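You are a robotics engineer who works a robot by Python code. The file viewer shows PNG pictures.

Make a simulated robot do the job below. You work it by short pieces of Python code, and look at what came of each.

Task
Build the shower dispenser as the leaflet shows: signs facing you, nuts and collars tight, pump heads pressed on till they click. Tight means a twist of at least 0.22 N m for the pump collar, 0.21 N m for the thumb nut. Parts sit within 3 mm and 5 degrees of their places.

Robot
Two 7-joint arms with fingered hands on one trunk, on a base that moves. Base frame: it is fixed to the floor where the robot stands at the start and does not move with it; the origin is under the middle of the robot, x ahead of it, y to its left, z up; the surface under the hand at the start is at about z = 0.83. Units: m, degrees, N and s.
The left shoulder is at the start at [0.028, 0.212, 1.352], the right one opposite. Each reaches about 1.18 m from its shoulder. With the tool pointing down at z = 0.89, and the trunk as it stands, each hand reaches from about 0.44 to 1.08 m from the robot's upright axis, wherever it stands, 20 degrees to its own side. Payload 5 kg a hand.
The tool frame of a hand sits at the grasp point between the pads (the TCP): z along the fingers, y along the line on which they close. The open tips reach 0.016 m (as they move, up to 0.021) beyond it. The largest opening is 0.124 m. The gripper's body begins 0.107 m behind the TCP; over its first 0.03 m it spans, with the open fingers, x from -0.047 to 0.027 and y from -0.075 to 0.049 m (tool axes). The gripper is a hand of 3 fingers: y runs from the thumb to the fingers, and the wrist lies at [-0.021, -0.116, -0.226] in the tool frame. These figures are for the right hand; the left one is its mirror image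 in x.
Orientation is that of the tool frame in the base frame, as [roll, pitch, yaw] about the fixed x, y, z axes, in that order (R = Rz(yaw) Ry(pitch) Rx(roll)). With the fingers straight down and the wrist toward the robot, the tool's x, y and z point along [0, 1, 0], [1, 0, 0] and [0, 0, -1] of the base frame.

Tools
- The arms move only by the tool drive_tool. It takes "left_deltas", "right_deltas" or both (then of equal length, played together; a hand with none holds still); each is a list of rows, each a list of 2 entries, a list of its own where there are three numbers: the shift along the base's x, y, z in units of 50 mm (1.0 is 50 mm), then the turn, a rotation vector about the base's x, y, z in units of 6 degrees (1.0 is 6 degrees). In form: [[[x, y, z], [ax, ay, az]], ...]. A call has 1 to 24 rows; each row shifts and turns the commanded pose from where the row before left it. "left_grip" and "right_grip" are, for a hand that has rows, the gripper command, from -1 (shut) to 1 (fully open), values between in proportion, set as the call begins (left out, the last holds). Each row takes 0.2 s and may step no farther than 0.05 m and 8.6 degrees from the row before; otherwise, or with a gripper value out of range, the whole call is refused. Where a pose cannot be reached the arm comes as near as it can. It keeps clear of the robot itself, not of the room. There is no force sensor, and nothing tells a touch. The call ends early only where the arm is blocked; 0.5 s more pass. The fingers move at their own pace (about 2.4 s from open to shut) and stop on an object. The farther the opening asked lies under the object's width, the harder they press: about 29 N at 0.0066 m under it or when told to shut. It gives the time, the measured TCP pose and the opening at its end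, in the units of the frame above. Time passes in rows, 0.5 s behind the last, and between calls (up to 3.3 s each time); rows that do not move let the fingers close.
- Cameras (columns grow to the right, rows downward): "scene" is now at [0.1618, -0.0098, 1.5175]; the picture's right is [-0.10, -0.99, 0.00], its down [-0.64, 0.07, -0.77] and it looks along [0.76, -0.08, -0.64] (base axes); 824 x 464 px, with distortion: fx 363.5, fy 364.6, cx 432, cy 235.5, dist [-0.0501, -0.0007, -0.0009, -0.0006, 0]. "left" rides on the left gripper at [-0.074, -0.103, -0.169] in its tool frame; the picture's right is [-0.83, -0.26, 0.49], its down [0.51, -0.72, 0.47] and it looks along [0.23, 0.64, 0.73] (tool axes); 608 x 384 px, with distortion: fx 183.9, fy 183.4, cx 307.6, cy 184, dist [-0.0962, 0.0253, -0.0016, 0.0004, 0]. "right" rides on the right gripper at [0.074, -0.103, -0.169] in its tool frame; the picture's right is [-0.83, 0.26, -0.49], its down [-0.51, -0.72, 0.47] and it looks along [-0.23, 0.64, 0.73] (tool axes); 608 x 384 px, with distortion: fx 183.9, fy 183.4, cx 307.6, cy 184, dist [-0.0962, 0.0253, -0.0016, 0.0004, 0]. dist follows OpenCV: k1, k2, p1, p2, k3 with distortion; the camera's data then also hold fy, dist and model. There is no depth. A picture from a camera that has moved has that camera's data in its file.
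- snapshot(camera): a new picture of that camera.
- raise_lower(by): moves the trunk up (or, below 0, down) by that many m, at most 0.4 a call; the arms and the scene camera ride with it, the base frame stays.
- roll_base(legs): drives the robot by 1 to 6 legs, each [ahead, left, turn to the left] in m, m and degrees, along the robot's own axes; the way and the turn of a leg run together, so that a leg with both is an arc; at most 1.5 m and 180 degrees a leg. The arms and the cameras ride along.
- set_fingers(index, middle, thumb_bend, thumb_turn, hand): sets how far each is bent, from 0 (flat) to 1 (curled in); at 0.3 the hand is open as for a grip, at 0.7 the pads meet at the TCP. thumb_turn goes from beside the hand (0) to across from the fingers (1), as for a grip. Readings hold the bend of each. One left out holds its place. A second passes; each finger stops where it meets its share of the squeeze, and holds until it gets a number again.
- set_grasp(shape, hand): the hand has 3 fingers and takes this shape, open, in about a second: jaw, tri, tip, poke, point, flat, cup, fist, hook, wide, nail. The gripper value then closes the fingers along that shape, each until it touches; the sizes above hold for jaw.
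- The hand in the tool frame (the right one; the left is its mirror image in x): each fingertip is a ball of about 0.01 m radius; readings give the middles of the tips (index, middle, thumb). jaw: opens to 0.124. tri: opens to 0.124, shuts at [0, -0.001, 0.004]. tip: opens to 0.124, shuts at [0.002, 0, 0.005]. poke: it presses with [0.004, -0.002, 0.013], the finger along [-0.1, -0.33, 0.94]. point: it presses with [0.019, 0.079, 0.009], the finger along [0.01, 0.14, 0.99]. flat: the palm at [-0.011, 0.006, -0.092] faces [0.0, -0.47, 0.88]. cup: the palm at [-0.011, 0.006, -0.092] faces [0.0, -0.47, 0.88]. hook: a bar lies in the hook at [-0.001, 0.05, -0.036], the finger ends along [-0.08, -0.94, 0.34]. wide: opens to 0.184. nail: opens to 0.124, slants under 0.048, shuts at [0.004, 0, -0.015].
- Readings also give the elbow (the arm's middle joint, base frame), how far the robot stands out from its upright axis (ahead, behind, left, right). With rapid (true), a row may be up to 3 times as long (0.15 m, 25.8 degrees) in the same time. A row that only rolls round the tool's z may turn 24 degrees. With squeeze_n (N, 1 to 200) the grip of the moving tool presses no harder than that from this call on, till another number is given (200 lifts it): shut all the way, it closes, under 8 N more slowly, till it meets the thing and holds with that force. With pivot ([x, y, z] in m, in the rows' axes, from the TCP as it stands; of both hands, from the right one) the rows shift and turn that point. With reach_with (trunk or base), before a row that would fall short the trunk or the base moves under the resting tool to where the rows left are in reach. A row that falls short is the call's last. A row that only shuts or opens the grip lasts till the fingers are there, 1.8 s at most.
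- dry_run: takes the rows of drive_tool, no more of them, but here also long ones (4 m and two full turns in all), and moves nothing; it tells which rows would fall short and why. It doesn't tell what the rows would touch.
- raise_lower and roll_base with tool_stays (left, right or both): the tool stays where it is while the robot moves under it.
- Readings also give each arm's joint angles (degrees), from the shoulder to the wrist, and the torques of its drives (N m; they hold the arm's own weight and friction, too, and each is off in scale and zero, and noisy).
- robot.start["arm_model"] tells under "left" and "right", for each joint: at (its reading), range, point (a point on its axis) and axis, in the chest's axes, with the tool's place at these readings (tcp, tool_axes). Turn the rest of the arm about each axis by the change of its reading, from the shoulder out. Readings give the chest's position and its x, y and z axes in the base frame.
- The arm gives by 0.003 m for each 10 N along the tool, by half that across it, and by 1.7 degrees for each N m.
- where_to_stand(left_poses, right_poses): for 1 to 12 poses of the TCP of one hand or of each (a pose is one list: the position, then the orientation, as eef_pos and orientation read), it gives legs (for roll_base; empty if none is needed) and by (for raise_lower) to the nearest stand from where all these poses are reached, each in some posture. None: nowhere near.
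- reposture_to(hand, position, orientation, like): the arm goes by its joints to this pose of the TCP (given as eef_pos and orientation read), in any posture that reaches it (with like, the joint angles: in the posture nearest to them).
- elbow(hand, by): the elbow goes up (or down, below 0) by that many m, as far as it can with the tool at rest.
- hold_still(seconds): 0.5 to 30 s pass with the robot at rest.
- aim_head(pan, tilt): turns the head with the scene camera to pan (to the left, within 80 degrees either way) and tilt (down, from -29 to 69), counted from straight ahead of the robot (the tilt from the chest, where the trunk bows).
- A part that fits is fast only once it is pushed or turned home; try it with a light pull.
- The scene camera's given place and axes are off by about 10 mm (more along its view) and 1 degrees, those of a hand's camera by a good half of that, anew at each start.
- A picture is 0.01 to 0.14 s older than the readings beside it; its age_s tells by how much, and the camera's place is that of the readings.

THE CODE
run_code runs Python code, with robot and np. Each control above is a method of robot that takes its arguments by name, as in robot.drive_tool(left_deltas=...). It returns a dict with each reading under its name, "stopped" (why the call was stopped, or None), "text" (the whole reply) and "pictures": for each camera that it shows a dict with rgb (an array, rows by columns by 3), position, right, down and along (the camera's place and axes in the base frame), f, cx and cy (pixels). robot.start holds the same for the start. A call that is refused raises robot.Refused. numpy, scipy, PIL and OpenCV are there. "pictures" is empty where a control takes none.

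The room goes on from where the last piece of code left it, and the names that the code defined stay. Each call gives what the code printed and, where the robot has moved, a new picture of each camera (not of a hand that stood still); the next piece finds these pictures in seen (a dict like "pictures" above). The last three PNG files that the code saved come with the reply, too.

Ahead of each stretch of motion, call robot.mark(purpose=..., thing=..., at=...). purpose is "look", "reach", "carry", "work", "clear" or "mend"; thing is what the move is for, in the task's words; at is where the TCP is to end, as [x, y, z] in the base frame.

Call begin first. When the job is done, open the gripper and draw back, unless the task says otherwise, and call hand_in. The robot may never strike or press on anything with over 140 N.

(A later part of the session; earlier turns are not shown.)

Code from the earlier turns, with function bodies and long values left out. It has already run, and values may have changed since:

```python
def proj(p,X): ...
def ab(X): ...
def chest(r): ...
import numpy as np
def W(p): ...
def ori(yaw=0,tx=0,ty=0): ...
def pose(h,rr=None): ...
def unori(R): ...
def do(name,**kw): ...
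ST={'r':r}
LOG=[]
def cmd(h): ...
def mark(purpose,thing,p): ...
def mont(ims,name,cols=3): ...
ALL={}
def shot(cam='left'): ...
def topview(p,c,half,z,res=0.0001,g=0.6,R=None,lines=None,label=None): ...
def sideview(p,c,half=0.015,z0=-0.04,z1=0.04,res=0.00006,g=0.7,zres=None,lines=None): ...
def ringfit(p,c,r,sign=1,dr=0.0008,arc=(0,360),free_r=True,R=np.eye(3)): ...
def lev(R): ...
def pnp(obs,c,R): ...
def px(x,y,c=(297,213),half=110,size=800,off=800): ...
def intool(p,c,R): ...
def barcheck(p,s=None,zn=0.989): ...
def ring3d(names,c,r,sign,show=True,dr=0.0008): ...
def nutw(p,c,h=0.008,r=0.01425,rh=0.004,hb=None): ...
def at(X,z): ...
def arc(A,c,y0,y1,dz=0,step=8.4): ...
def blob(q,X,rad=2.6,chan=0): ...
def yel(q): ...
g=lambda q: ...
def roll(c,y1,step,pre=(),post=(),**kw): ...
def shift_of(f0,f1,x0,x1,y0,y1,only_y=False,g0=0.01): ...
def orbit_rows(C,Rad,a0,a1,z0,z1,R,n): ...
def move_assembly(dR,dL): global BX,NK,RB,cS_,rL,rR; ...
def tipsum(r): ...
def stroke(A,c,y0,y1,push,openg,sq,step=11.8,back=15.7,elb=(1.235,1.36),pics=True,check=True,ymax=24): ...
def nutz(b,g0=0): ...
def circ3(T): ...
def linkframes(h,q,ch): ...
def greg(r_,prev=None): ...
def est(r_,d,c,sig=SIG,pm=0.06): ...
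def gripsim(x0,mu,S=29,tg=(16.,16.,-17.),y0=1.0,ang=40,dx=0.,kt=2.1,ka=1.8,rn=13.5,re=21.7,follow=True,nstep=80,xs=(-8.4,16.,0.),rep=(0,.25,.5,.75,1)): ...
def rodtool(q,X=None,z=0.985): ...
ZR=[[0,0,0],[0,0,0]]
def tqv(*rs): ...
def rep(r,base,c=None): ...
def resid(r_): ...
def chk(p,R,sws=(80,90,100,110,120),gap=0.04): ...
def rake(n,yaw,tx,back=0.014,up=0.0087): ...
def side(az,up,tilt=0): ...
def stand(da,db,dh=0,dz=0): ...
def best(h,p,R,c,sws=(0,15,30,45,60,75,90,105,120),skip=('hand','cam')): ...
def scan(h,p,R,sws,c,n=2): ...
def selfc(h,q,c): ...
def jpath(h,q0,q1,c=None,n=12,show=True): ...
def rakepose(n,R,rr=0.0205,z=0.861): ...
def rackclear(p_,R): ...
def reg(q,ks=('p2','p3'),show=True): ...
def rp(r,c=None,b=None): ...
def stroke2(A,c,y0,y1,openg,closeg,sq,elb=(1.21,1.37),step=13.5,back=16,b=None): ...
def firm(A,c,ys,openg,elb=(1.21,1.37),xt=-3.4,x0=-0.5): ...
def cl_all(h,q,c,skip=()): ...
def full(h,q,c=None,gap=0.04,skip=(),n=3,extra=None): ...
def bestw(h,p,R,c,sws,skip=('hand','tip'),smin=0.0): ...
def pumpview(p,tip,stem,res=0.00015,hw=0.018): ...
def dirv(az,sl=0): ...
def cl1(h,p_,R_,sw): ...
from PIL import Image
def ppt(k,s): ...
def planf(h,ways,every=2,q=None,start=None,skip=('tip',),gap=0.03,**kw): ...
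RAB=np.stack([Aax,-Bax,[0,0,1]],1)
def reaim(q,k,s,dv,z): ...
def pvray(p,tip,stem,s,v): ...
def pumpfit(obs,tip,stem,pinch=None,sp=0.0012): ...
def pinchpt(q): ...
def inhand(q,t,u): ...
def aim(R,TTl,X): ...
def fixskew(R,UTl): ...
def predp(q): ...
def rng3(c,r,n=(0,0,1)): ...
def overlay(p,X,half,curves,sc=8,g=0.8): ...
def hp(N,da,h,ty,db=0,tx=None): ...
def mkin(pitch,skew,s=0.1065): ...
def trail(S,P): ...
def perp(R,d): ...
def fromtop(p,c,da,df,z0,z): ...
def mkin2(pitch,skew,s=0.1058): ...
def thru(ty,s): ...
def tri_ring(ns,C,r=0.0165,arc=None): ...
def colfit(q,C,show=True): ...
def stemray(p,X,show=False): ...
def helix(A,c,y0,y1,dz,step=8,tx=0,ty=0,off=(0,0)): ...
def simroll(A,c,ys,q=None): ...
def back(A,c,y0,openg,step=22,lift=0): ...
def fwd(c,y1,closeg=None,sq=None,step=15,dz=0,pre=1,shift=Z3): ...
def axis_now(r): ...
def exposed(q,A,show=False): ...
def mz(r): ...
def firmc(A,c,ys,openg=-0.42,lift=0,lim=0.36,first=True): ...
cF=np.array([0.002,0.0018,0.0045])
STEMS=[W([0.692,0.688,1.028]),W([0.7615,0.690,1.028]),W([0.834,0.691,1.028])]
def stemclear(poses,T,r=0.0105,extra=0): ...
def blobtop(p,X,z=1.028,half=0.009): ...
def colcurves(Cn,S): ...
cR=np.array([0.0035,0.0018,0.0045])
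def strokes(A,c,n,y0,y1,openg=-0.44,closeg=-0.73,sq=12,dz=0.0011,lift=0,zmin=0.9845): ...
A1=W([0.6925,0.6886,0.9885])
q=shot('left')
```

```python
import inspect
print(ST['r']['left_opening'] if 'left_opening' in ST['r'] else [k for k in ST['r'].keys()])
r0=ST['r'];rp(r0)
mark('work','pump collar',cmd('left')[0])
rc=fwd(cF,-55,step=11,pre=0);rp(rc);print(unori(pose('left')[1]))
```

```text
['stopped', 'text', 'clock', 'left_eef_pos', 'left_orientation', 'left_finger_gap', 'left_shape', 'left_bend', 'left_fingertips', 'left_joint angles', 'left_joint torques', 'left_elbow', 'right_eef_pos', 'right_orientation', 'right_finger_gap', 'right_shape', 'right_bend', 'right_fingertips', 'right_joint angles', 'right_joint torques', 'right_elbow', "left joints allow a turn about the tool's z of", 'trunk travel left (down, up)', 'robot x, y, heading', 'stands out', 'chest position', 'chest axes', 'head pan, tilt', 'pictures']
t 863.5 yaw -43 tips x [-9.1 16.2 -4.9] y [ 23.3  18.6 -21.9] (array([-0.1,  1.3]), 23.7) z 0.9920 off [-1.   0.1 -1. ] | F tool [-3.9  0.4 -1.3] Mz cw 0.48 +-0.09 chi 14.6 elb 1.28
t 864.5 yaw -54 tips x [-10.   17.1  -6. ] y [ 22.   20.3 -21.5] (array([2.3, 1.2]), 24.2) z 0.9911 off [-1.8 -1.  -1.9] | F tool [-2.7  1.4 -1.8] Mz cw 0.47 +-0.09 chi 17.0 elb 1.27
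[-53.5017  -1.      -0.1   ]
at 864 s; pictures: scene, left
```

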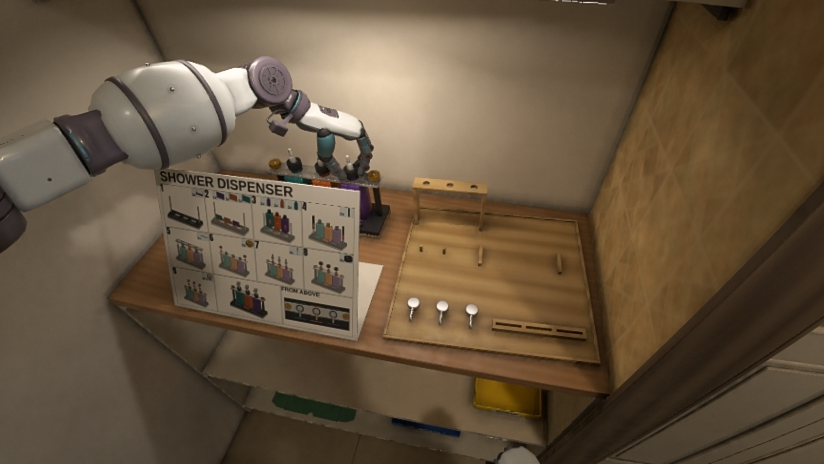

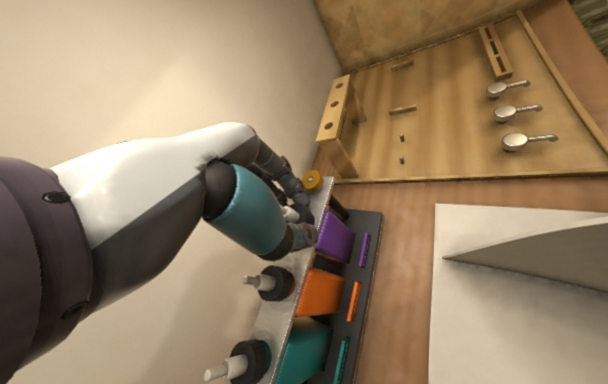

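```python
mark('clear','pump collar',cmd('left')[0])
ro=do('drive_tool',left_deltas=[ZR],left_grip=-0.44);rp(ro);print(unori(pose('left')[1]))
print(est(rc,tqv(rc)-tqv(ro),[0.002,0.001,0.004]))
print(est(r0,resid(r0)-resid(ro),[0.0,0.001,0.004]))
```

```text
t 865.9 yaw -54 tips x [-8.4 15.6  0.1] y [ 27.7  27.  -27.2] (array([2.8, 1.3]), 28.7) z 0.9919 off [-0.9 -1.9 -1.1] | F tool [-2.4  4.   1.7] Mz cw 0.17 +-0.09 chi 23.9 elb 1.27
[-54.3016  -0.9     -0.1   ]
F tool [-0.1 -2.7 -3.5] Mz cw 0.28 +-0.09 chi 4.4
F tool [-0.7 -2.9 -3.2] Mz cw 0.28 +-0.09 chi 3.0
at 866 s; pictures: scene, left
```

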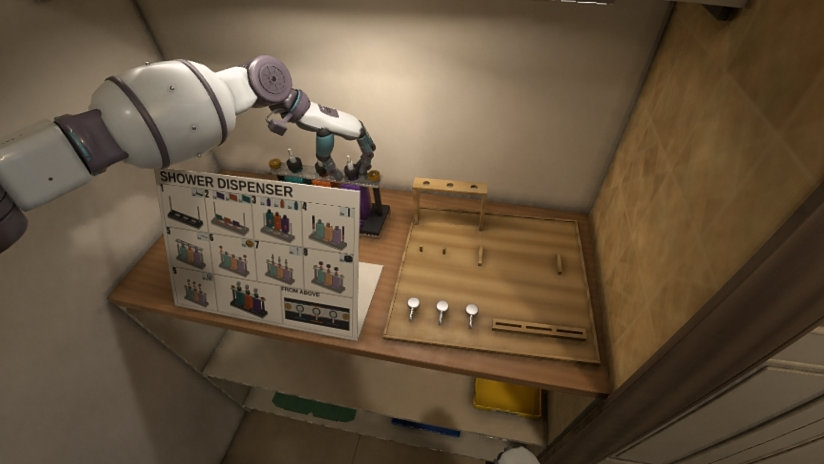

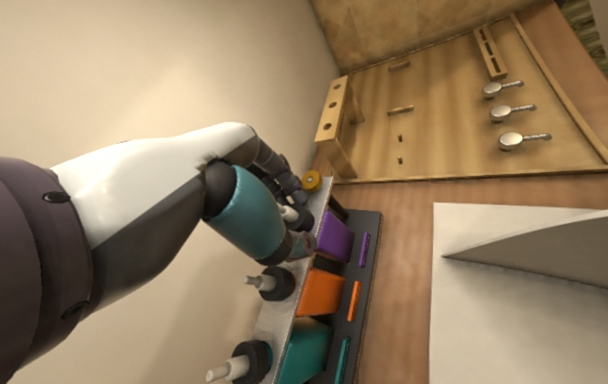

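```python
print(type(LOG),len(LOG),type(LOG[-1]))
for r in LOG[-75:]:
    r_=r if isinstance(r,dict) else r[-1]
    if not isinstance(r_,dict): print(r);break
    p_,R_=pose('left',r_);t,T=tipsum(r_)
    print('%.1f'%r_['clock'],ab(p_).round(4),'yaw %.1f'%unori(R_)[0],t,'gap',r_['left_finger_gap'],'Mz %.2f'%mz(r_))
```

```text
<class 'list'> 426 <class 'tuple'>
692.5 [0.7594 0.6853 0.9966] yaw -77.4 tips x [-8.6 15.8 -0.9] y [ 21.   21.9 -24.3] gap 0.0262 Mz 0.14
694.9 [0.7576 0.6906 0.9928] yaw 70.4 tips x [-8.3 16.3 -0.4] y [ 28.4  26.5 -29. ] gap 0.0357 Mz -0.06
697.5 [0.7568 0.6886 0.9926] yaw 20.9 tips x [-8.8 15.9 -1.4] y [ 21.1  21.2 -22.9] gap 0.0223 Mz 0.10
698.8 [0.7588 0.6883 0.9915] yaw -14.2 tips x [-8.6 15.2 -1.4] y [ 19.9  22.1 -22.9] gap 0.0223 Mz 0.09
701.0 [0.7613 0.6877 0.9928] yaw -45.5 tips x [-7.8 16.  -1.4] y [ 20.1  21.4 -22.9] gap 0.0226 Mz 0.09
702.4 [0.761  0.6878 0.9912] yaw -77.4 tips x [-10.3  16.   -1.1] y [ 19.6  21.4 -21.7] gap 0.0219 Mz 0.19
706.3 [0.7562 0.6916 0.9919] yaw 70.7 tips x [-8.2 14.9  0.7] y [ 27.9  27.9 -29.3] gap 0.0351 Mz -0.01
708.5 [0.7565 0.6898 0.9905] yaw 25.3 tips x [-7.7 16.1 -0.5] y [ 20.8  22.6 -21.3] gap 0.0218 Mz 0.06
709.6 [0.7573 0.6888 0.9904] yaw -9.3 tips x [-8.6 16.1 -0.5] y [ 19.3  22.6 -21.3] gap 0.0218 Mz 0.03
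710.8 [0.7584 0.6861 0.9907] yaw -44.7 tips x [-8.6 16.1 -0.5] y [ 19.3  22.6 -21.3] gap 0.0218 Mz 0.30
711.9 [0.762  0.6868 0.991 ] yaw -77.4 tips x [-8.6 16.3 -1.9] y [ 19.3  21.8 -21. ] gap 0.022 Mz 0.00
715.2 [0.7573 0.6915 0.9899] yaw 70.3 tips x [-9.2 15.3  0. ] y [ 26.8  27.8 -29. ] gap 0.0349 Mz -0.06
718.4 [0.7589 0.688  0.9904] yaw 10.5 tips x [-9.  15.9 -0.9] y [ 20.7  22.  -22.7] gap 0.0232 Mz 0.01
719.8 [0.7596 0.6873 0.9896] yaw -34.6 tips x [-9.1 15.9 -1.3] y [ 20.5  22.  -21.4] gap 0.0225 Mz 0.10
721.2 [0.762  0.6881 0.9896] yaw -77.0 tips x [-10.   16.4  -8.1] y [ 21.5  18.7 -20.5] gap 0.0218 Mz 0.48
721.8 [0.7617 0.6847 0.9901] yaw -84.0 tips x [-8.4 16.4 -4.3] y [ 17.9  22.1 -19.8] gap 0.0212 Mz 0.29
723.4 [0.7626 0.6871 0.9906] yaw -84.6 tips x [-8.1 15.5 -0.2] y [ 27.3  27.7 -29.9] gap 0.0371 Mz -0.06
728.0 [0.4069 0.4971 0.8788] yaw 15.4 tips x [-8.2 14.7 -0.6] y [ 31.5  31.1 -32.7] gap 0.0435 Mz -0.04
729.3 [0.4068 0.5001 0.8558] yaw 2.4 tips x [-8.3 15.2  0.2] y [ 29.5  29.3 -29.6] gap 0.0365 Mz -0.00
730.3 [0.4088 0.499  0.8552] yaw 2.4 tips x [-8.5 15.8  0.5] y [ 20.6  23.  -23. ] gap 0.0257 Mz -0.02
734.6 [0.8294 0.6913 1.0514] yaw 58.2 tips x [-8.5 15.5 -0.3] y [ 20.2  23.6 -23.2] gap 0.0256 Mz -0.05
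736.0 [0.8278 0.694  1.0188] yaw 58.1 tips x [-9.  15.5  0. ] y [ 21.3  23.6 -23.5] gap 0.0248 Mz -0.06
737.5 [0.8282 0.6944 1.0065] yaw 58.1 tips x [-9.  15.5  0. ] y [ 21.3  23.6 -23.5] gap 0.0249 Mz -0.02
740.6 [0.8309 0.6869 1.0038] yaw -69.5 tips x [-7.6 15.5  0. ] y [ 21.2  23.6 -23.5] gap 0.0247 Mz 0.09
741.5 [0.8329 0.687  1.0072] yaw -69.6 tips x [-7.6 15.5 -0.1] y [ 21.2  23.6 -22.6] gap 0.0236 Mz 0.20
743.9 [0.828  0.6927 1.0004] yaw 70.6 tips x [-8.8 15.  -0.2] y [ 26.9  27.2 -28.8] gap 0.0337 Mz 0.04
747.3 [0.832  0.6853 0.9988] yaw -75.7 tips x [-8.8 16.4 -1.6] y [ 21.3  21.2 -22.9] gap 0.0229 Mz 0.04
749.9 [0.8296 0.6941 0.9991] yaw 70.4 tips x [-9.8 15.4 -0.3] y [ 27.8  28.5 -27.9] gap 0.0358 Mz -0.06
753.1 [0.8321 0.6864 0.9972] yaw -75.6 tips x [-9.3 15.1 -0.5] y [ 20.6  21.5 -23.2] gap 0.0256 Mz 0.08
755.6 [0.8283 0.6946 0.9975] yaw 70.8 tips x [-8.7 16.1 -0.2] y [ 27.9  28.1 -27.5] gap 0.035 Mz -0.07
758.9 [0.8324 0.687  0.9969] yaw -75.5 tips x [-9.4 16.3 -1.2] y [ 20.9  22.5 -23.4] gap 0.0265 Mz 0.05
761.9 [0.8272 0.694  0.9957] yaw 70.5 tips x [-8.2 15.4  0.2] y [ 26.3  26.6 -28. ] gap 0.0346 Mz -0.08
765.2 [0.8323 0.6866 0.9948] yaw -75.4 tips x [-8.6 15.3 -0.4] y [ 22.   22.7 -23.2] gap 0.0262 Mz 0.10
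767.5 [0.8269 0.6927 0.9943] yaw 46.7 tips x [-8.7 16.2 -0.4] y [ 27.   26.4 -28. ] gap 0.0349 Mz -0.07
770.5 [0.8325 0.6876 0.9941] yaw -73.2 tips x [-9.1 16.4 -0.9] y [ 21.3  21.5 -23.5] gap 0.0256 Mz 0.09
772.6 [0.8266 0.6924 0.9946] yaw 46.6 tips x [-9.6 15.8  0.5] y [ 25.8  26.6 -27.9] gap 0.0338 Mz -0.13
775.7 [0.831  0.687  0.9924] yaw -73.4 tips x [-8.7 16.3 -0.9] y [ 21.4  21.7 -23.3] gap 0.0244 Mz -0.01
778.1 [0.8307 0.6873 0.9926] yaw -73.4 tips x [-8.7 16.1 -0.6] y [ 21.4  21.4 -24.1] gap 0.0235 Mz -0.00
780.6 [0.827  0.6924 0.9928] yaw 46.7 tips x [-8.9 16.9 -0.2] y [ 26.8  28.7 -27.1] gap 0.0329 Mz -0.03
784.1 [0.832  0.6866 0.9932] yaw -73.2 tips x [-8.4 16.   0.6] y [ 21.   24.4 -21.7] gap 0.0256 Mz 0.13
787.2 [0.8294 0.6916 0.9914] yaw 46.6 tips x [-9.5 16.5 -0.1] y [ 27.9  28.2 -28.2] gap 0.0349 Mz -0.05
790.0 [0.8293 0.6902 0.9904] yaw 0.7 tips x [-8.9 15.8 -1.3] y [ 20.7  22.8 -21.9] gap 0.0237 Mz 0.02
790.9 [0.8297 0.6893 0.99  ] yaw -25.7 tips x [-8.9 14.3 -1.2] y [ 20.7  22.8 -20.5] gap 0.0222 Mz 0.17
791.8 [0.8317 0.6882 0.9906] yaw -48.9 tips x [-7.7 15.6 -3.4] y [ 20.7  22.  -20.4] gap 0.0223 Mz 0.41
792.7 [0.832  0.6884 0.9907] yaw -59.9 tips x [-7.7 16.2 -5.5] y [ 20.7  20.6 -21.1] gap 0.0227 Mz 0.49
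793.5 [0.8335 0.6895 0.9915] yaw -67.6 tips x [-8.2 16.2 -5.5] y [ 19.6  20.6 -21.1] gap 0.0225 Mz 0.59
794.8 [0.8334 0.6891 0.9908] yaw -68.4 tips x [-8.3 14.9 -0.9] y [ 27.3  27.5 -29. ] gap 0.0353 Mz 0.09
800.1 [0.1658 0.6285 0.8849] yaw -20.5 tips x [-8.5 15.1 -0.1] y [ 27.7  27.6 -28.2] gap 0.0355 Mz -0.02
801.2 [0.1664 0.6272 0.8544] yaw -20.5 tips x [-8.5 15.1 -0.1] y [ 27.7  27.6 -28.2] gap 0.0355 Mz -0.03
802.6 [0.1664 0.6275 0.8548] yaw -20.5 tips x [-8.  16.2  0.2] y [ 22.   22.8 -22.3] gap 0.0271 Mz 0.02
806.7 [0.6872 0.6898 1.0504] yaw 58.5 tips x [-8.3 14.5  0.2] y [ 21.2  22.6 -22.3] gap 0.0251 Mz 0.01
809.1 [0.6868 0.6894 1.004 ] yaw 58.6 tips x [-8.7 15.4  0.2] y [ 21.   22.7 -22.3] gap 0.0266 Mz 0.04
813.0 [0.6902 0.6838 1.0032] yaw -69.6 tips x [-8.  15.2  0.2] y [ 21.   21.7 -22.3] gap 0.0275 Mz 0.17
813.9 [0.6906 0.6855 1.0073] yaw -69.5 tips x [-7.  14.8  0.2] y [ 21.6  23.3 -22.3] gap 0.027 Mz -0.01
816.4 [0.6872 0.6909 1.001 ] yaw 68.5 tips x [-8.6 15.3 -0.8] y [ 26.5  26.7 -27.9] gap 0.0348 Mz -0.02
819.4 [0.6927 0.6854 1.0002] yaw -77.1 tips x [-9.1 16.   0. ] y [ 22.3  22.2 -23.5] gap 0.0257 Mz 0.12
822.8 [0.6865 0.6901 0.9994] yaw 68.5 tips x [-8.6 15.8 -0.1] y [ 24.6  25.9 -27.1] gap 0.033 Mz 0.05
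826.7 [0.69   0.6855 1.0003] yaw -77.2 tips x [-9.1 15.8  1.2] y [ 21.1  22.4 -23.3] gap 0.0242 Mz 0.18
829.2 [0.6868 0.6892 0.9986] yaw 68.3 tips x [-8.  15.9 -0.4] y [ 27.2  28.5 -28.2] gap 0.035 Mz -0.13
833.2 [0.6915 0.6835 0.998 ] yaw -77.4 tips x [-8.8 15.5  0.5] y [ 22.6  22.4 -22.6] gap 0.0261 Mz 0.04
835.8 [0.6869 0.6895 0.9971] yaw 68.8 tips x [-9.3 15.9  0.2] y [ 27.1  26.4 -28. ] gap 0.0337 Mz -0.01
838.7 [0.6923 0.6832 0.997 ] yaw -77.3 tips x [-8.7 14.9  0.1] y [ 22.1  21.7 -22.4] gap 0.0249 Mz 0.03
840.9 [0.6872 0.6879 0.994 ] yaw 47.1 tips x [-9.8 14.8 -0.2] y [ 27.7  27.3 -27.3] gap 0.0337 Mz 0.00
843.8 [0.6908 0.6832 0.9953] yaw -77.2 tips x [-10.   16.2  -0.2] y [ 22.1  22.  -22.9] gap 0.0228 Mz 0.10
846.0 [0.6867 0.6892 0.9944] yaw 46.7 tips x [-9.2 14.5  0.6] y [ 27.2  27.2 -28.6] gap 0.0342 Mz -0.00
848.4 [0.6903 0.6843 0.993 ] yaw -77.4 tips x [-9.  15.3  0.5] y [ 23.6  20.7 -22.8] gap 0.0248 Mz 0.07
850.2 [0.69   0.6843 0.9933] yaw -77.4 tips x [-7.6 15.5  0.9] y [ 23.4  21.4 -23.9] gap 0.0237 Mz 0.04
853.4 [0.686  0.6892 0.993 ] yaw 46.9 tips x [-8.7 15.9 -0.3] y [ 26.8  27.4 -28.8] gap 0.0354 Mz -0.00
856.7 [0.6908 0.6847 0.9943] yaw -77.3 tips x [-7.9 15.7 -1.2] y [ 21.1  22.6 -23.4] gap 0.0257 Mz 0.10
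859.3 [0.6868 0.6878 0.991 ] yaw 56.8 tips x [-9.  15.4  1. ] y [ 26.4  27.2 -27.4] gap 0.034 Mz -0.02
861.8 [0.6879 0.6845 0.9916] yaw 5.8 tips x [-8.4 15.8 -1.5] y [ 21.6  20.2 -22.3] gap 0.0218 Mz 0.00
862.6 [0.6885 0.6854 0.9911] yaw -18.9 tips x [-8.4 15.8 -0.4] y [ 21.6  20.2 -21.5] gap 0.0218 Mz 0.08
863.5 [0.6913 0.6861 0.992 ] yaw -42.8 tips x [-9.1 16.2 -4.9] y [ 23.3  18.6 -21.9] gap 0.0215 Mz 0.48
864.5 [0.691  0.6849 0.9911] yaw -53.5 tips x [-10.   17.1  -6. ] y [ 22.   20.3 -21.5] gap 0.022 Mz 0.47
865.9 [0.6919 0.6841 0.9919] yaw -54.3 tips x [-8.4 15.6  0.1] y [ 27.7  27.  -27.2] gap 0.0356 Mz 0.17
at 866 s; pictures: none, as the robot has not moved
```

```python
HE=[W([0.4972,0.4513,0.859]),W([0.4375,0.4539,0.859]),W([0.3779,0.4565,0.859])]
s=shot('scene');l=shot('left');print(s['name'],l['name'])
ims=[]
for n in ['L176','L177','L178','L182','L183','L184','L185','L203','L204','L205']:
    p=ALL[n];print(n,ab(p['position']).round(3),[np.round(np.ravel(proj(p,h))) for h in HE])
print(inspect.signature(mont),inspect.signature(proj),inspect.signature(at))
```

```text
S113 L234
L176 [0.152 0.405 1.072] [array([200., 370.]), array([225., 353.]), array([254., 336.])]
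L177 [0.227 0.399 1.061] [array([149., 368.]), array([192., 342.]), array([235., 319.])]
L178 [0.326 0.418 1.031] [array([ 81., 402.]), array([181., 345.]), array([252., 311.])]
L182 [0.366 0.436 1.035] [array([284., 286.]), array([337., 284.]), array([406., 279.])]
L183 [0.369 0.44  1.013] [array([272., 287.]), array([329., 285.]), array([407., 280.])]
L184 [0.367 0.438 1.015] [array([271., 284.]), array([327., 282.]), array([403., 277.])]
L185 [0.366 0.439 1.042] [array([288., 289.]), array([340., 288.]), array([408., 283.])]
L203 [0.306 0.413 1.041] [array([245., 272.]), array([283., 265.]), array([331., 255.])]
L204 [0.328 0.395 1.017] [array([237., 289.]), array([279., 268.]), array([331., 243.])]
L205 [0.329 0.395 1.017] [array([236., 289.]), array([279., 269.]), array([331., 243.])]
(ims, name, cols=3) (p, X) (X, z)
at 866 s; pictures: none, as the robot has not moved
```

```python
ims=[]
for n,k in [('L183',2),('L183',1),('L204',2),('L204',1),('L178',2),('L234',0)]:
    p=ALL[n];ims.append(overlay(p,HE[k]-W([0,0.012,0])+W([0,0,0])-[0,0,0.008],40,[],sc=6))
mont(ims,'heads.png',3)
im=Image.fromarray(s['rgb']).crop((160,260,370,345)).resize((1470,595),Image.LANCZOS);im.save('leaf.png')
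import glob;print(sorted(glob.glob('*.png'))[:200])
```

```text
['a.png', 'b.png', 'c.png', 'heads.png', 'leaf.png']
at 866 s; pictures: heads.png, leaf.png
```

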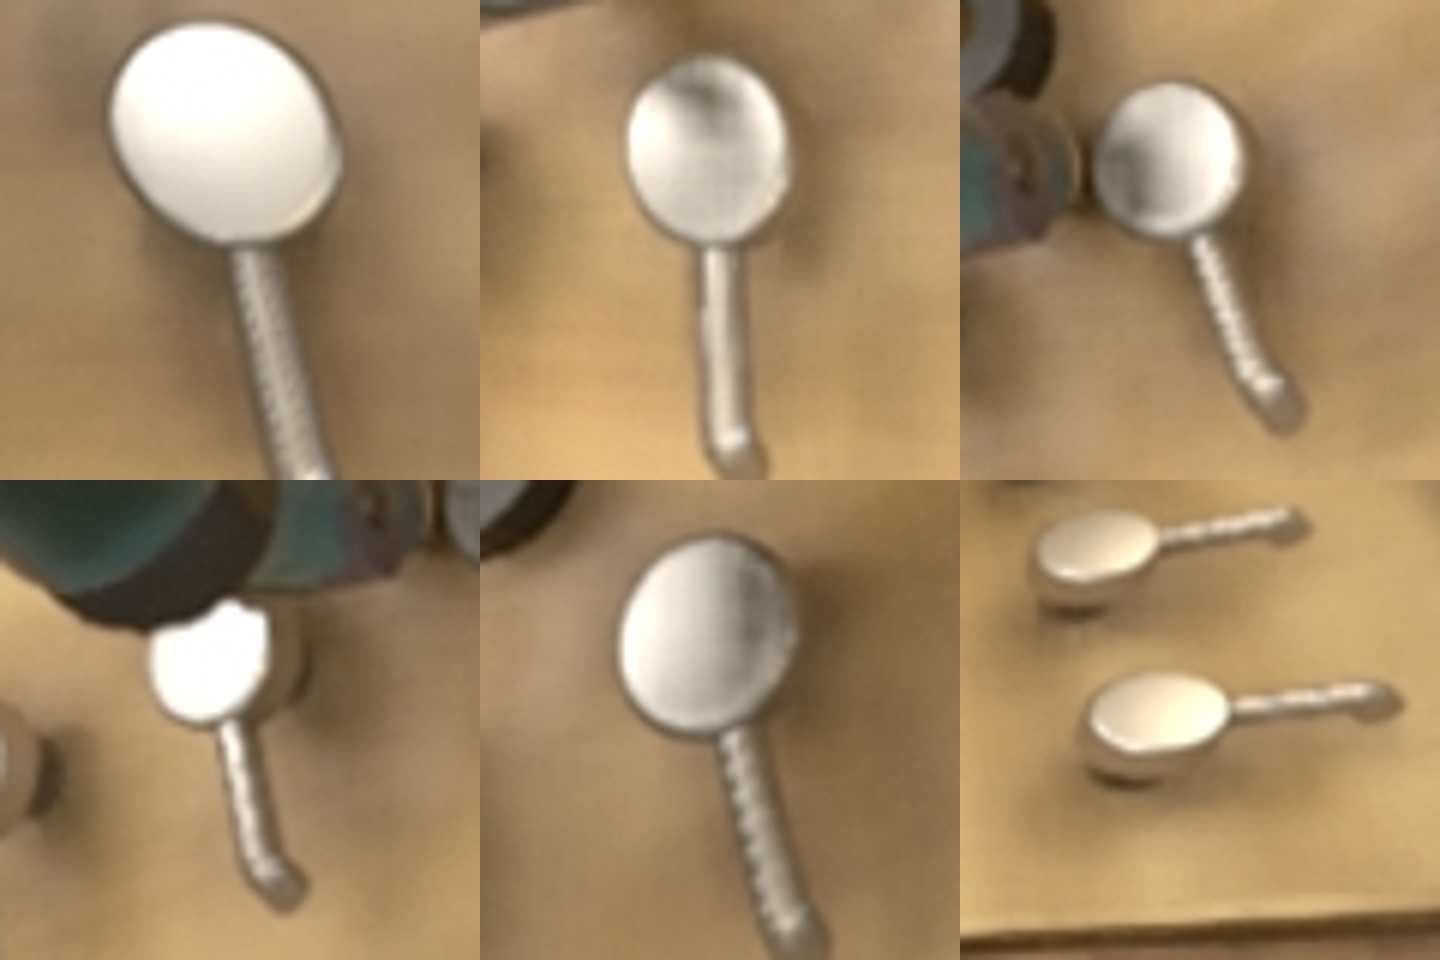

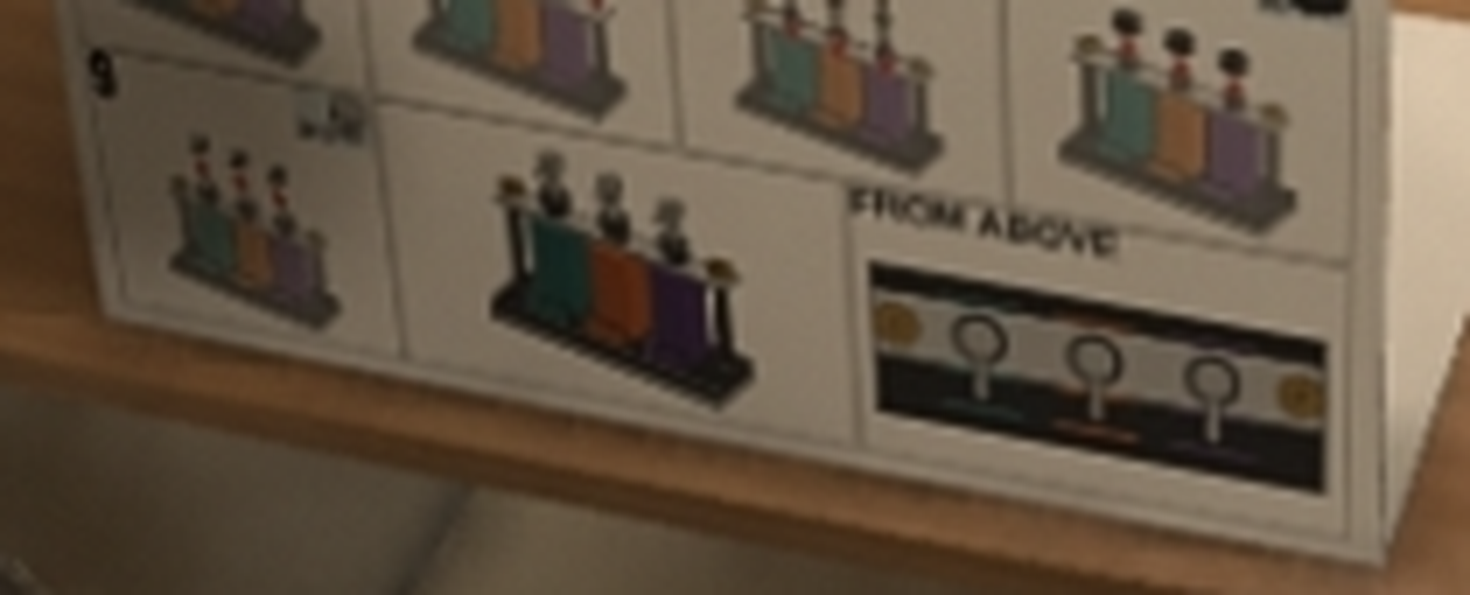

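```python
out=[]
for n,p in ALL.items():
    if n[0]!='L':continue
    for k,h in enumerate(HE):
        d=h-p['position'];dist=np.linalg.norm(d)
        if d@p['along']<0.05: continue
        uv=np.ravel(proj(p,h))
        if 15<uv[0]<593 and 15<uv[1]<370 and d@p['along']/dist>0.45:
            el=np.degrees(np.arcsin(-d[2]/dist));da=ab(d);az=np.degrees(np.arctan2(da[0],da[1]))
            out.append((n,k,round(dist,3),round(el),round(az),uv.round()))
for o in sorted(out,key=lambda o:o[2]/np.cos(np.radians(o[3])))[:40]:print(o)
```

```text
('L134', 2, np.float64(0.213), 35, 103, array([256., 263.]))
('L132', 2, np.float64(0.214), 35, 100, array([260., 259.]))
('L134', 1, np.float64(0.263), 27, 100, array([230., 254.]))
('L132', 1, np.float64(0.264), 28, 98, array([234., 250.]))
('L183', 0, np.float64(0.201), 50, 85, array([272., 287.]))
('L184', 0, np.float64(0.204), 50, 84, array([271., 284.]))
('L205', 0, np.float64(0.237), 42, 72, array([236., 289.]))
('L92', 1, np.float64(0.205), 50, 36, array([270., 348.]))
('L204', 0, np.float64(0.238), 42, 71, array([237., 289.]))
('L205', 1, np.float64(0.2), 52, 62, array([279., 269.]))
('L204', 1, np.float64(0.201), 52, 61, array([279., 268.]))
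('L92', 2, np.float64(0.192), 55, 9, array([289., 277.]))
('L82', 2, np.float64(0.19), 56, 79, array([303., 367.]))
('L134', 0, np.float64(0.317), 22, 99, array([212., 247.]))
('L132', 0, np.float64(0.318), 23, 97, array([216., 244.]))
('L136', 1, np.float64(0.248), 47, 124, array([257., 367.]))
('L203', 0, np.float64(0.267), 43, 79, array([245., 272.]))
('L182', 0, np.float64(0.22), 53, 83, array([284., 286.]))
('L136', 0, np.float64(0.287), 39, 116, array([219., 346.]))
('L178', 1, np.float64(0.208), 56, 72, array([181., 345.]))
('L203', 1, np.float64(0.229), 53, 73, array([283., 265.]))
('L91', 1, np.float64(0.225), 54, 36, array([284., 342.]))
('L185', 0, np.float64(0.225), 54, 84, array([288., 289.]))
('L15', 2, np.float64(0.265), 47, 64, array([246., 237.]))
('L204', 2, np.float64(0.177), 63, 39, array([331., 243.]))
('L15', 1, np.float64(0.304), 40, 71, array([216., 255.]))
('L135', 1, np.float64(0.286), 44, 106, array([272., 290.]))
('L137', 0, np.float64(0.296), 42, 114, array([232., 339.]))
('L183', 1, np.float64(0.169), 65, 79, array([329., 285.]))
('L205', 2, np.float64(0.176), 64, 39, array([331., 243.]))
('L91', 2, np.float64(0.213), 58, 9, array([300., 278.]))
('L137', 1, np.float64(0.259), 50, 122, array([269., 357.]))
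('L177', 1, np.float64(0.297), 43, 75, array([192., 342.]))
('L184', 1, np.float64(0.172), 65, 77, array([327., 282.]))
('L177', 2, np.float64(0.259), 51, 69, array([235., 319.]))
('L135', 0, np.float64(0.331), 37, 103, array([246., 281.]))
('L25', 2, np.float64(0.324), 39, 73, array([173., 261.]))
('L15', 0, np.float64(0.349), 34, 75, array([190., 270.]))
('L177', 0, np.float64(0.341), 36, 79, array([149., 368.]))
('L135', 2, np.float64(0.248), 54, 111, array([306., 302.]))
at 866 s; pictures: none, as the robot has not moved
```

```python
ims=[sideview(ALL[n],HE[k],half=0.05,z0=-0.04,z1=0.02,res=0.00014,zres=0.00014) for n,k in [('L134',2),('L134',1),('L134',0),('L183',0),('L205',0),('L92',2)]]
mont(ims,'heads.png',2)
p=ALL['L134'];Image.fromarray(p['rgb']).crop((185,215,305,305)).resize((1200,900),Image.BICUBIC).save('a.png')
```

```text
at 866 s; pictures: heads.png, a.png
```

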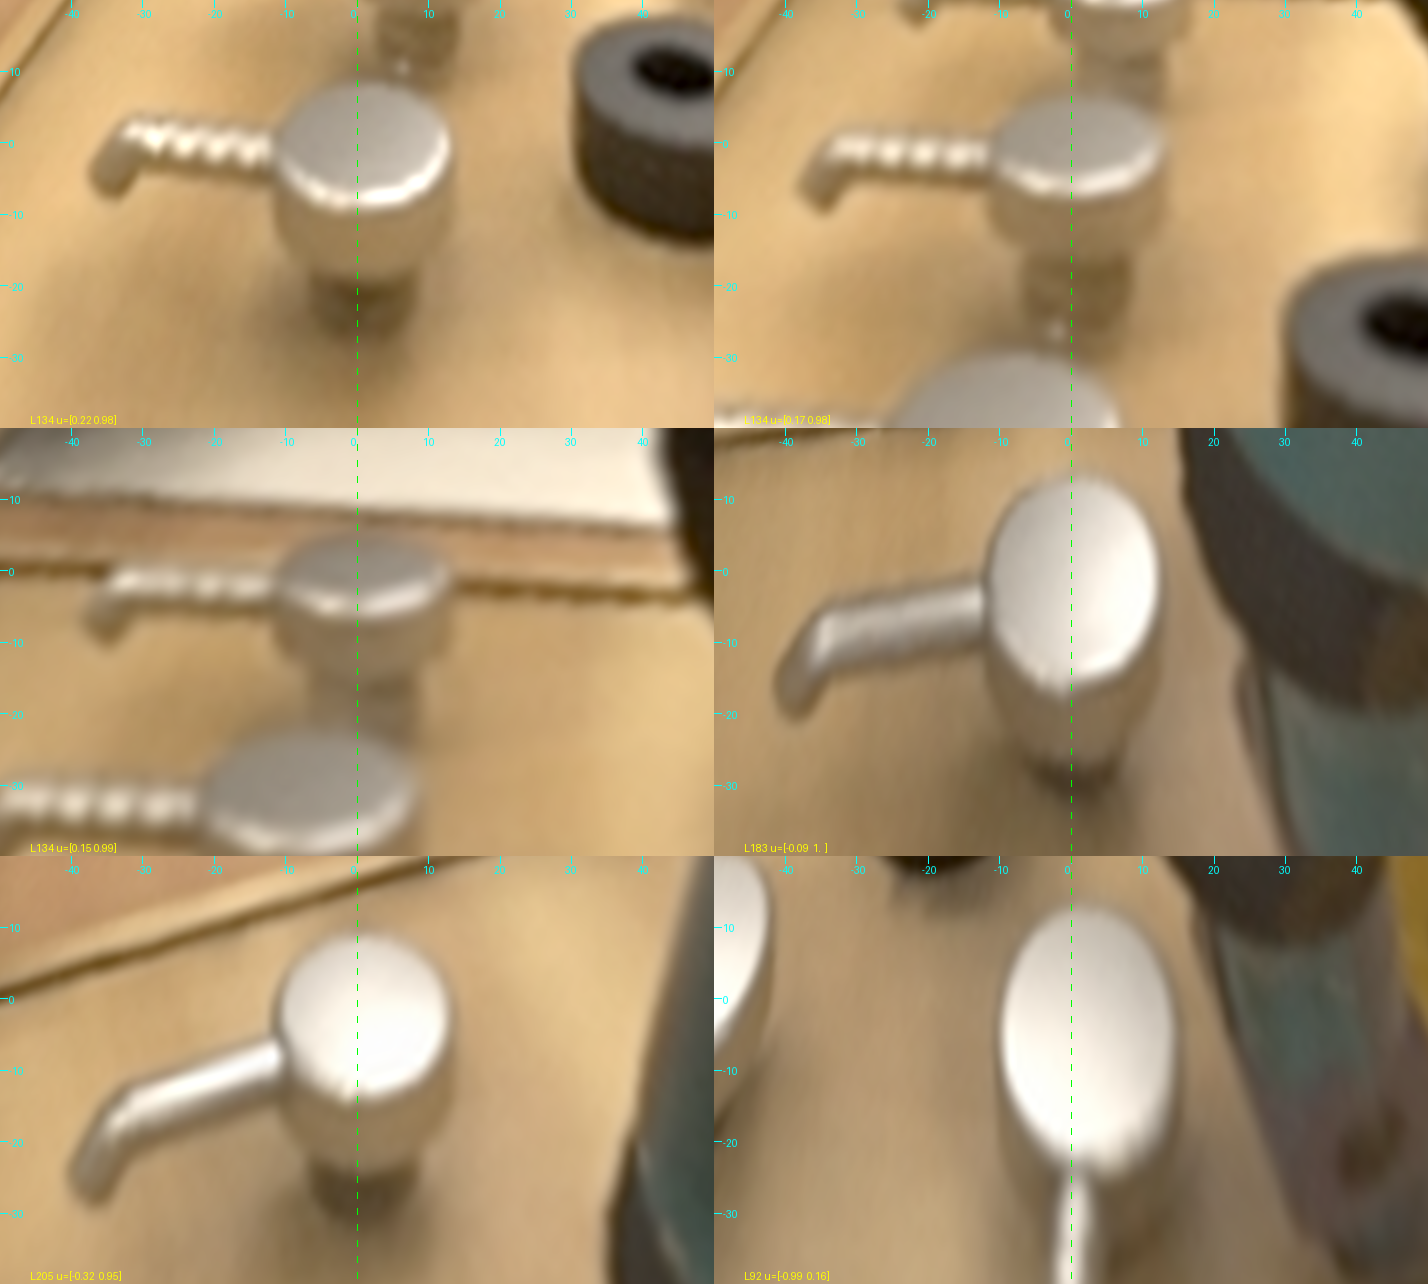

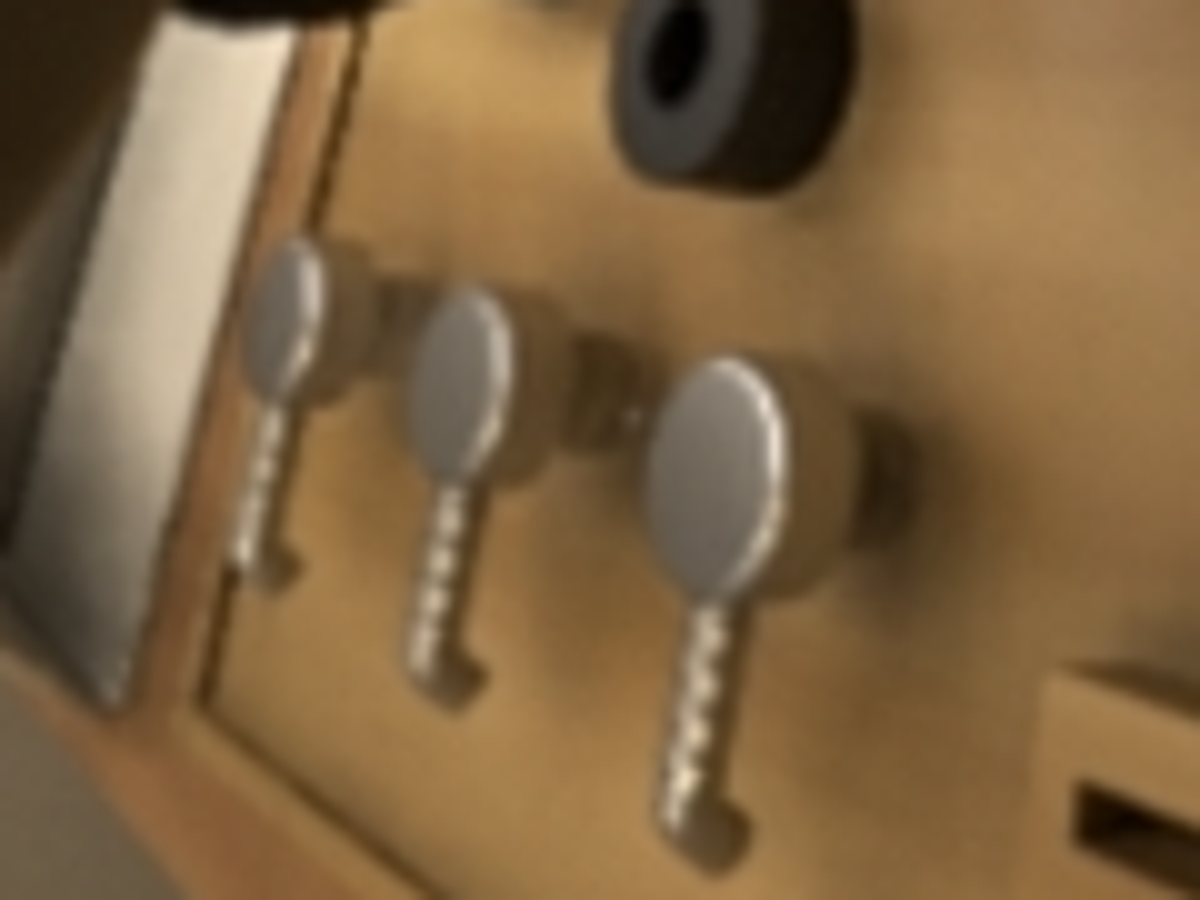

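```python
ch=chest(ST['r'])
for k in range(3):
    print('head',k)
    for yaw in (40,45,50,55,60):
        print(yaw,[cl1('left',at(HE[k],0.86),ori(yaw),sw) for sw in (50,60,70,80,90,100,110)])
for k,S in enumerate(STEMS):
    print('stem',ab(S).round(4))
    for yaw in (45,50,55,60):
        print(yaw,[cl1('left',at(S,1.056),ori(yaw),sw) for sw in (60,70,80,90,100,110)])
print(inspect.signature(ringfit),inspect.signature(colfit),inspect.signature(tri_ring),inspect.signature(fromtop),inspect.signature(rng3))
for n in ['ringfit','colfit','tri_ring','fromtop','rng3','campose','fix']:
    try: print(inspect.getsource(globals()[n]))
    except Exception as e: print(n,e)
```

```text
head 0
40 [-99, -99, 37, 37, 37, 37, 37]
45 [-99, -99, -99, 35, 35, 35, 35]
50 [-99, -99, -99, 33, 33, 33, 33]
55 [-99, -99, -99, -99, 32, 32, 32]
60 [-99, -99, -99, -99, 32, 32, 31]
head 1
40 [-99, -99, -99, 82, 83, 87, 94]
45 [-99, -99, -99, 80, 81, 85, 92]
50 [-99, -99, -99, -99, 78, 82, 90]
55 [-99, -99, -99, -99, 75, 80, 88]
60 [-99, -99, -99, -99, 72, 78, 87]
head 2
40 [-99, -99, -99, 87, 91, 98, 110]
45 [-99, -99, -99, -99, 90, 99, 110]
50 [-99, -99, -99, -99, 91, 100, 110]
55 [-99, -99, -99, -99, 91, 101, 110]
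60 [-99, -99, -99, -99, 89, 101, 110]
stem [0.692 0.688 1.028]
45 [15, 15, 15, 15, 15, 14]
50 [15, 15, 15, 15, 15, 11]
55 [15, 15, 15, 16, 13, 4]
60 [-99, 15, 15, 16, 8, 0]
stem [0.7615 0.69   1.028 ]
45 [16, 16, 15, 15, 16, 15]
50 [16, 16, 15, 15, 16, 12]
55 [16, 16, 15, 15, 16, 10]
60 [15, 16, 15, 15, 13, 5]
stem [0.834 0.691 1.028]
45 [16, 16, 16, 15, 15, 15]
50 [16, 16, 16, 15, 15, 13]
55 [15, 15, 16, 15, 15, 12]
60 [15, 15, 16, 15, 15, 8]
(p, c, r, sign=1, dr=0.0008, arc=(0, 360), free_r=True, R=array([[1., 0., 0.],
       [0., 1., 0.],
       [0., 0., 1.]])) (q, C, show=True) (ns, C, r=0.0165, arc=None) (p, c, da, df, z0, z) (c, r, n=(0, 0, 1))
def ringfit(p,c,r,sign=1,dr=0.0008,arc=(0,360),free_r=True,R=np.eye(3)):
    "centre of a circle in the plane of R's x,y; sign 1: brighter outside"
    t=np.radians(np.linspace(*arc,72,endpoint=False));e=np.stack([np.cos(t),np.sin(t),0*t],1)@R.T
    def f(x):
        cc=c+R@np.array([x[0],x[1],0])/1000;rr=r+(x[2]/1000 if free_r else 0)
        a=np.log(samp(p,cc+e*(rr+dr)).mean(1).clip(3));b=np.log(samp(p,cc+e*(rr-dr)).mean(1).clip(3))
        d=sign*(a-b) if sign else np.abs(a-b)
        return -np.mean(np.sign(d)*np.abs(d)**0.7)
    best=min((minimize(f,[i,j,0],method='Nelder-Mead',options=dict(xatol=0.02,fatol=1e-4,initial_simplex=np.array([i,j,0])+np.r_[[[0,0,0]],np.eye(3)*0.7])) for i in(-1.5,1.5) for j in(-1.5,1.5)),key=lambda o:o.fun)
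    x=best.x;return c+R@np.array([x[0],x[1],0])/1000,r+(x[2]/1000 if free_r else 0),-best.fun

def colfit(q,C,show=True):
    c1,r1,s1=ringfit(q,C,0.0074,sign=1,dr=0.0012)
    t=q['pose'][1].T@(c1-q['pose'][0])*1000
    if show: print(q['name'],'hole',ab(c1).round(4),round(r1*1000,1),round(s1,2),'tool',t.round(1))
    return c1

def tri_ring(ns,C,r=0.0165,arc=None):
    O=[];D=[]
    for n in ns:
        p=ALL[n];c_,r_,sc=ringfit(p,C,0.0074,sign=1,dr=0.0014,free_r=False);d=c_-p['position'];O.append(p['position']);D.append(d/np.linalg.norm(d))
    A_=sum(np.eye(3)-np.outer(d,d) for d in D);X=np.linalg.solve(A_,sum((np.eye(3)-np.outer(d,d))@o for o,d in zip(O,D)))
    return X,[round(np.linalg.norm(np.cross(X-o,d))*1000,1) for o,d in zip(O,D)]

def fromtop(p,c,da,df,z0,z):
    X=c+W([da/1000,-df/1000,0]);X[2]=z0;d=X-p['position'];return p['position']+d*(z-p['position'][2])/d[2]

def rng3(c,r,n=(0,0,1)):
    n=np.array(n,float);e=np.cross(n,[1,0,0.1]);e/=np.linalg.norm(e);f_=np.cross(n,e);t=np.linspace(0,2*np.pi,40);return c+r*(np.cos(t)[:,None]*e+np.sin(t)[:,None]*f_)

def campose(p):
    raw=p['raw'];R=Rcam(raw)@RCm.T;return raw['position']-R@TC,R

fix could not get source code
at 866 s; pictures: none, as the robot has not moved
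```

```python
def tri(O,D):
    A_=sum(np.eye(3)-np.outer(d,d) for d in D);X=np.linalg.solve(A_,sum((np.eye(3)-np.outer(d,d))@o for o,d in zip(O,D)))
    return X,[round(np.linalg.norm(np.cross(X-o,d))*1000,1) for o,d in zip(O,D)]
views={0:['L182','L183','L184','L185','L203','L204','L134','L178','L234'],1:['L182','L183','L184','L185','L203','L134','L178','L92','L234'],2:['L182','L183','L184','L185','L203','L204','L134','L178','L92']}
ims=[]
for k in range(3):
    O=[];D=[]
    for n in views[k]:
        p=ALL[n];c_,r_,sc=ringfit(p,HE[k],0.0115,sign=-1,dr=0.001)
        print(k,n,ab(c_).round(4),round(r_*1000,1),round(sc,2))
        if sc>0.3: d=c_-p['position'];O.append(p['position']);D.append(d/np.linalg.norm(d))
    X,e=tri(O,D);print('->',ab(X).round(4),e)
for k,n in [(0,'L183'),(1,'L183'),(2,'L183'),(0,'L204'),(1,'L185'),(2,'L204')]:
    ims.append(topview(ALL[n],HE[k]+W([0,-0.015,0])-W([0,0,0]),(0.022,0.034),0.8565,res=0.0001,R=RAB,lines=[[at(HE[k],0.8565),at(HE[k]+W([0,-0.04,0])-W([0,0,0]),0.8565)]]))
mont(ims,'heads.png',3)
```

```text
0 L182 [0.4971 0.4515 0.859 ] 11.7 0.67
0 L183 [0.4966 0.4518 0.859 ] 11.6 0.66
0 L184 [0.4966 0.4512 0.859 ] 11.7 0.67
0 L185 [0.4966 0.4524 0.859 ] 11.8 0.68
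0 L203 [0.4936 0.4506 0.859 ] 11.3 0.53
0 L204 [0.4962 0.4514 0.859 ] 11.6 0.57
0 L134 [0.4932 0.4535 0.859 ] 11.0 0.28
0 L178 [0.4942 0.4513 0.859 ] 10.1 0.21
0 L234 [0.4984 0.4499 0.859 ] 11.8 0.62
-> [0.4973 0.4514 0.8578] [np.float64(0.6), np.float64(0.5), np.float64(0.2), np.float64(1.1), np.float64(1.7), np.float64(0.4), np.float64(1.9)]
1 L182 [0.4375 0.4537 0.859 ] 11.7 0.72
1 L183 [0.4373 0.4542 0.859 ] 11.7 0.74
1 L184 [0.4369 0.4537 0.859 ] 11.8 0.77
1 L185 [0.4367 0.4547 0.859 ] 11.7 0.74
1 L203 [0.4326 0.451  0.859 ] 9.6 0.49
1 L134 [0.4346 0.4555 0.859 ] 11.0 0.32
1 L178 [0.4355 0.4527 0.859 ] 11.6 0.87
1 L92 [0.4347 0.4519 0.859 ] 11.6 0.77
1 L234 [0.4392 0.4526 0.859 ] 11.8 0.5
-> [0.4373 0.4536 0.8567] [np.float64(1.1), np.float64(1.2), np.float64(0.7), np.float64(1.3), np.float64(3.1), np.float64(1.6), np.float64(0.5), np.float64(1.4), np.float64(1.7)]
2 L182 [0.378  0.4561 0.859 ] 11.7 0.98
2 L183 [0.378  0.4565 0.859 ] 11.6 0.97
2 L184 [0.3772 0.456  0.859 ] 11.7 1.02
2 L185 [0.3771 0.4571 0.859 ] 11.8 0.96
2 L203 [0.3746 0.455  0.859 ] 11.2 0.54
2 L204 [0.3771 0.4563 0.859 ] 11.7 0.76
2 L134 [0.3775 0.4578 0.859 ] 11.8 0.44
2 L178 [0.3761 0.4552 0.859 ] 11.5 0.72
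2 L92 [0.3752 0.4544 0.859 ] 11.7 0.75
-> [0.3771 0.4564 0.8574] [np.float64(1.0), np.float64(1.0), np.float64(0.3), np.float64(0.9), np.float64(1.9), np.float64(0.6), np.float64(2.0), np.float64(1.0), np.float64(1.8)]
at 866 s; pictures: heads.png
```

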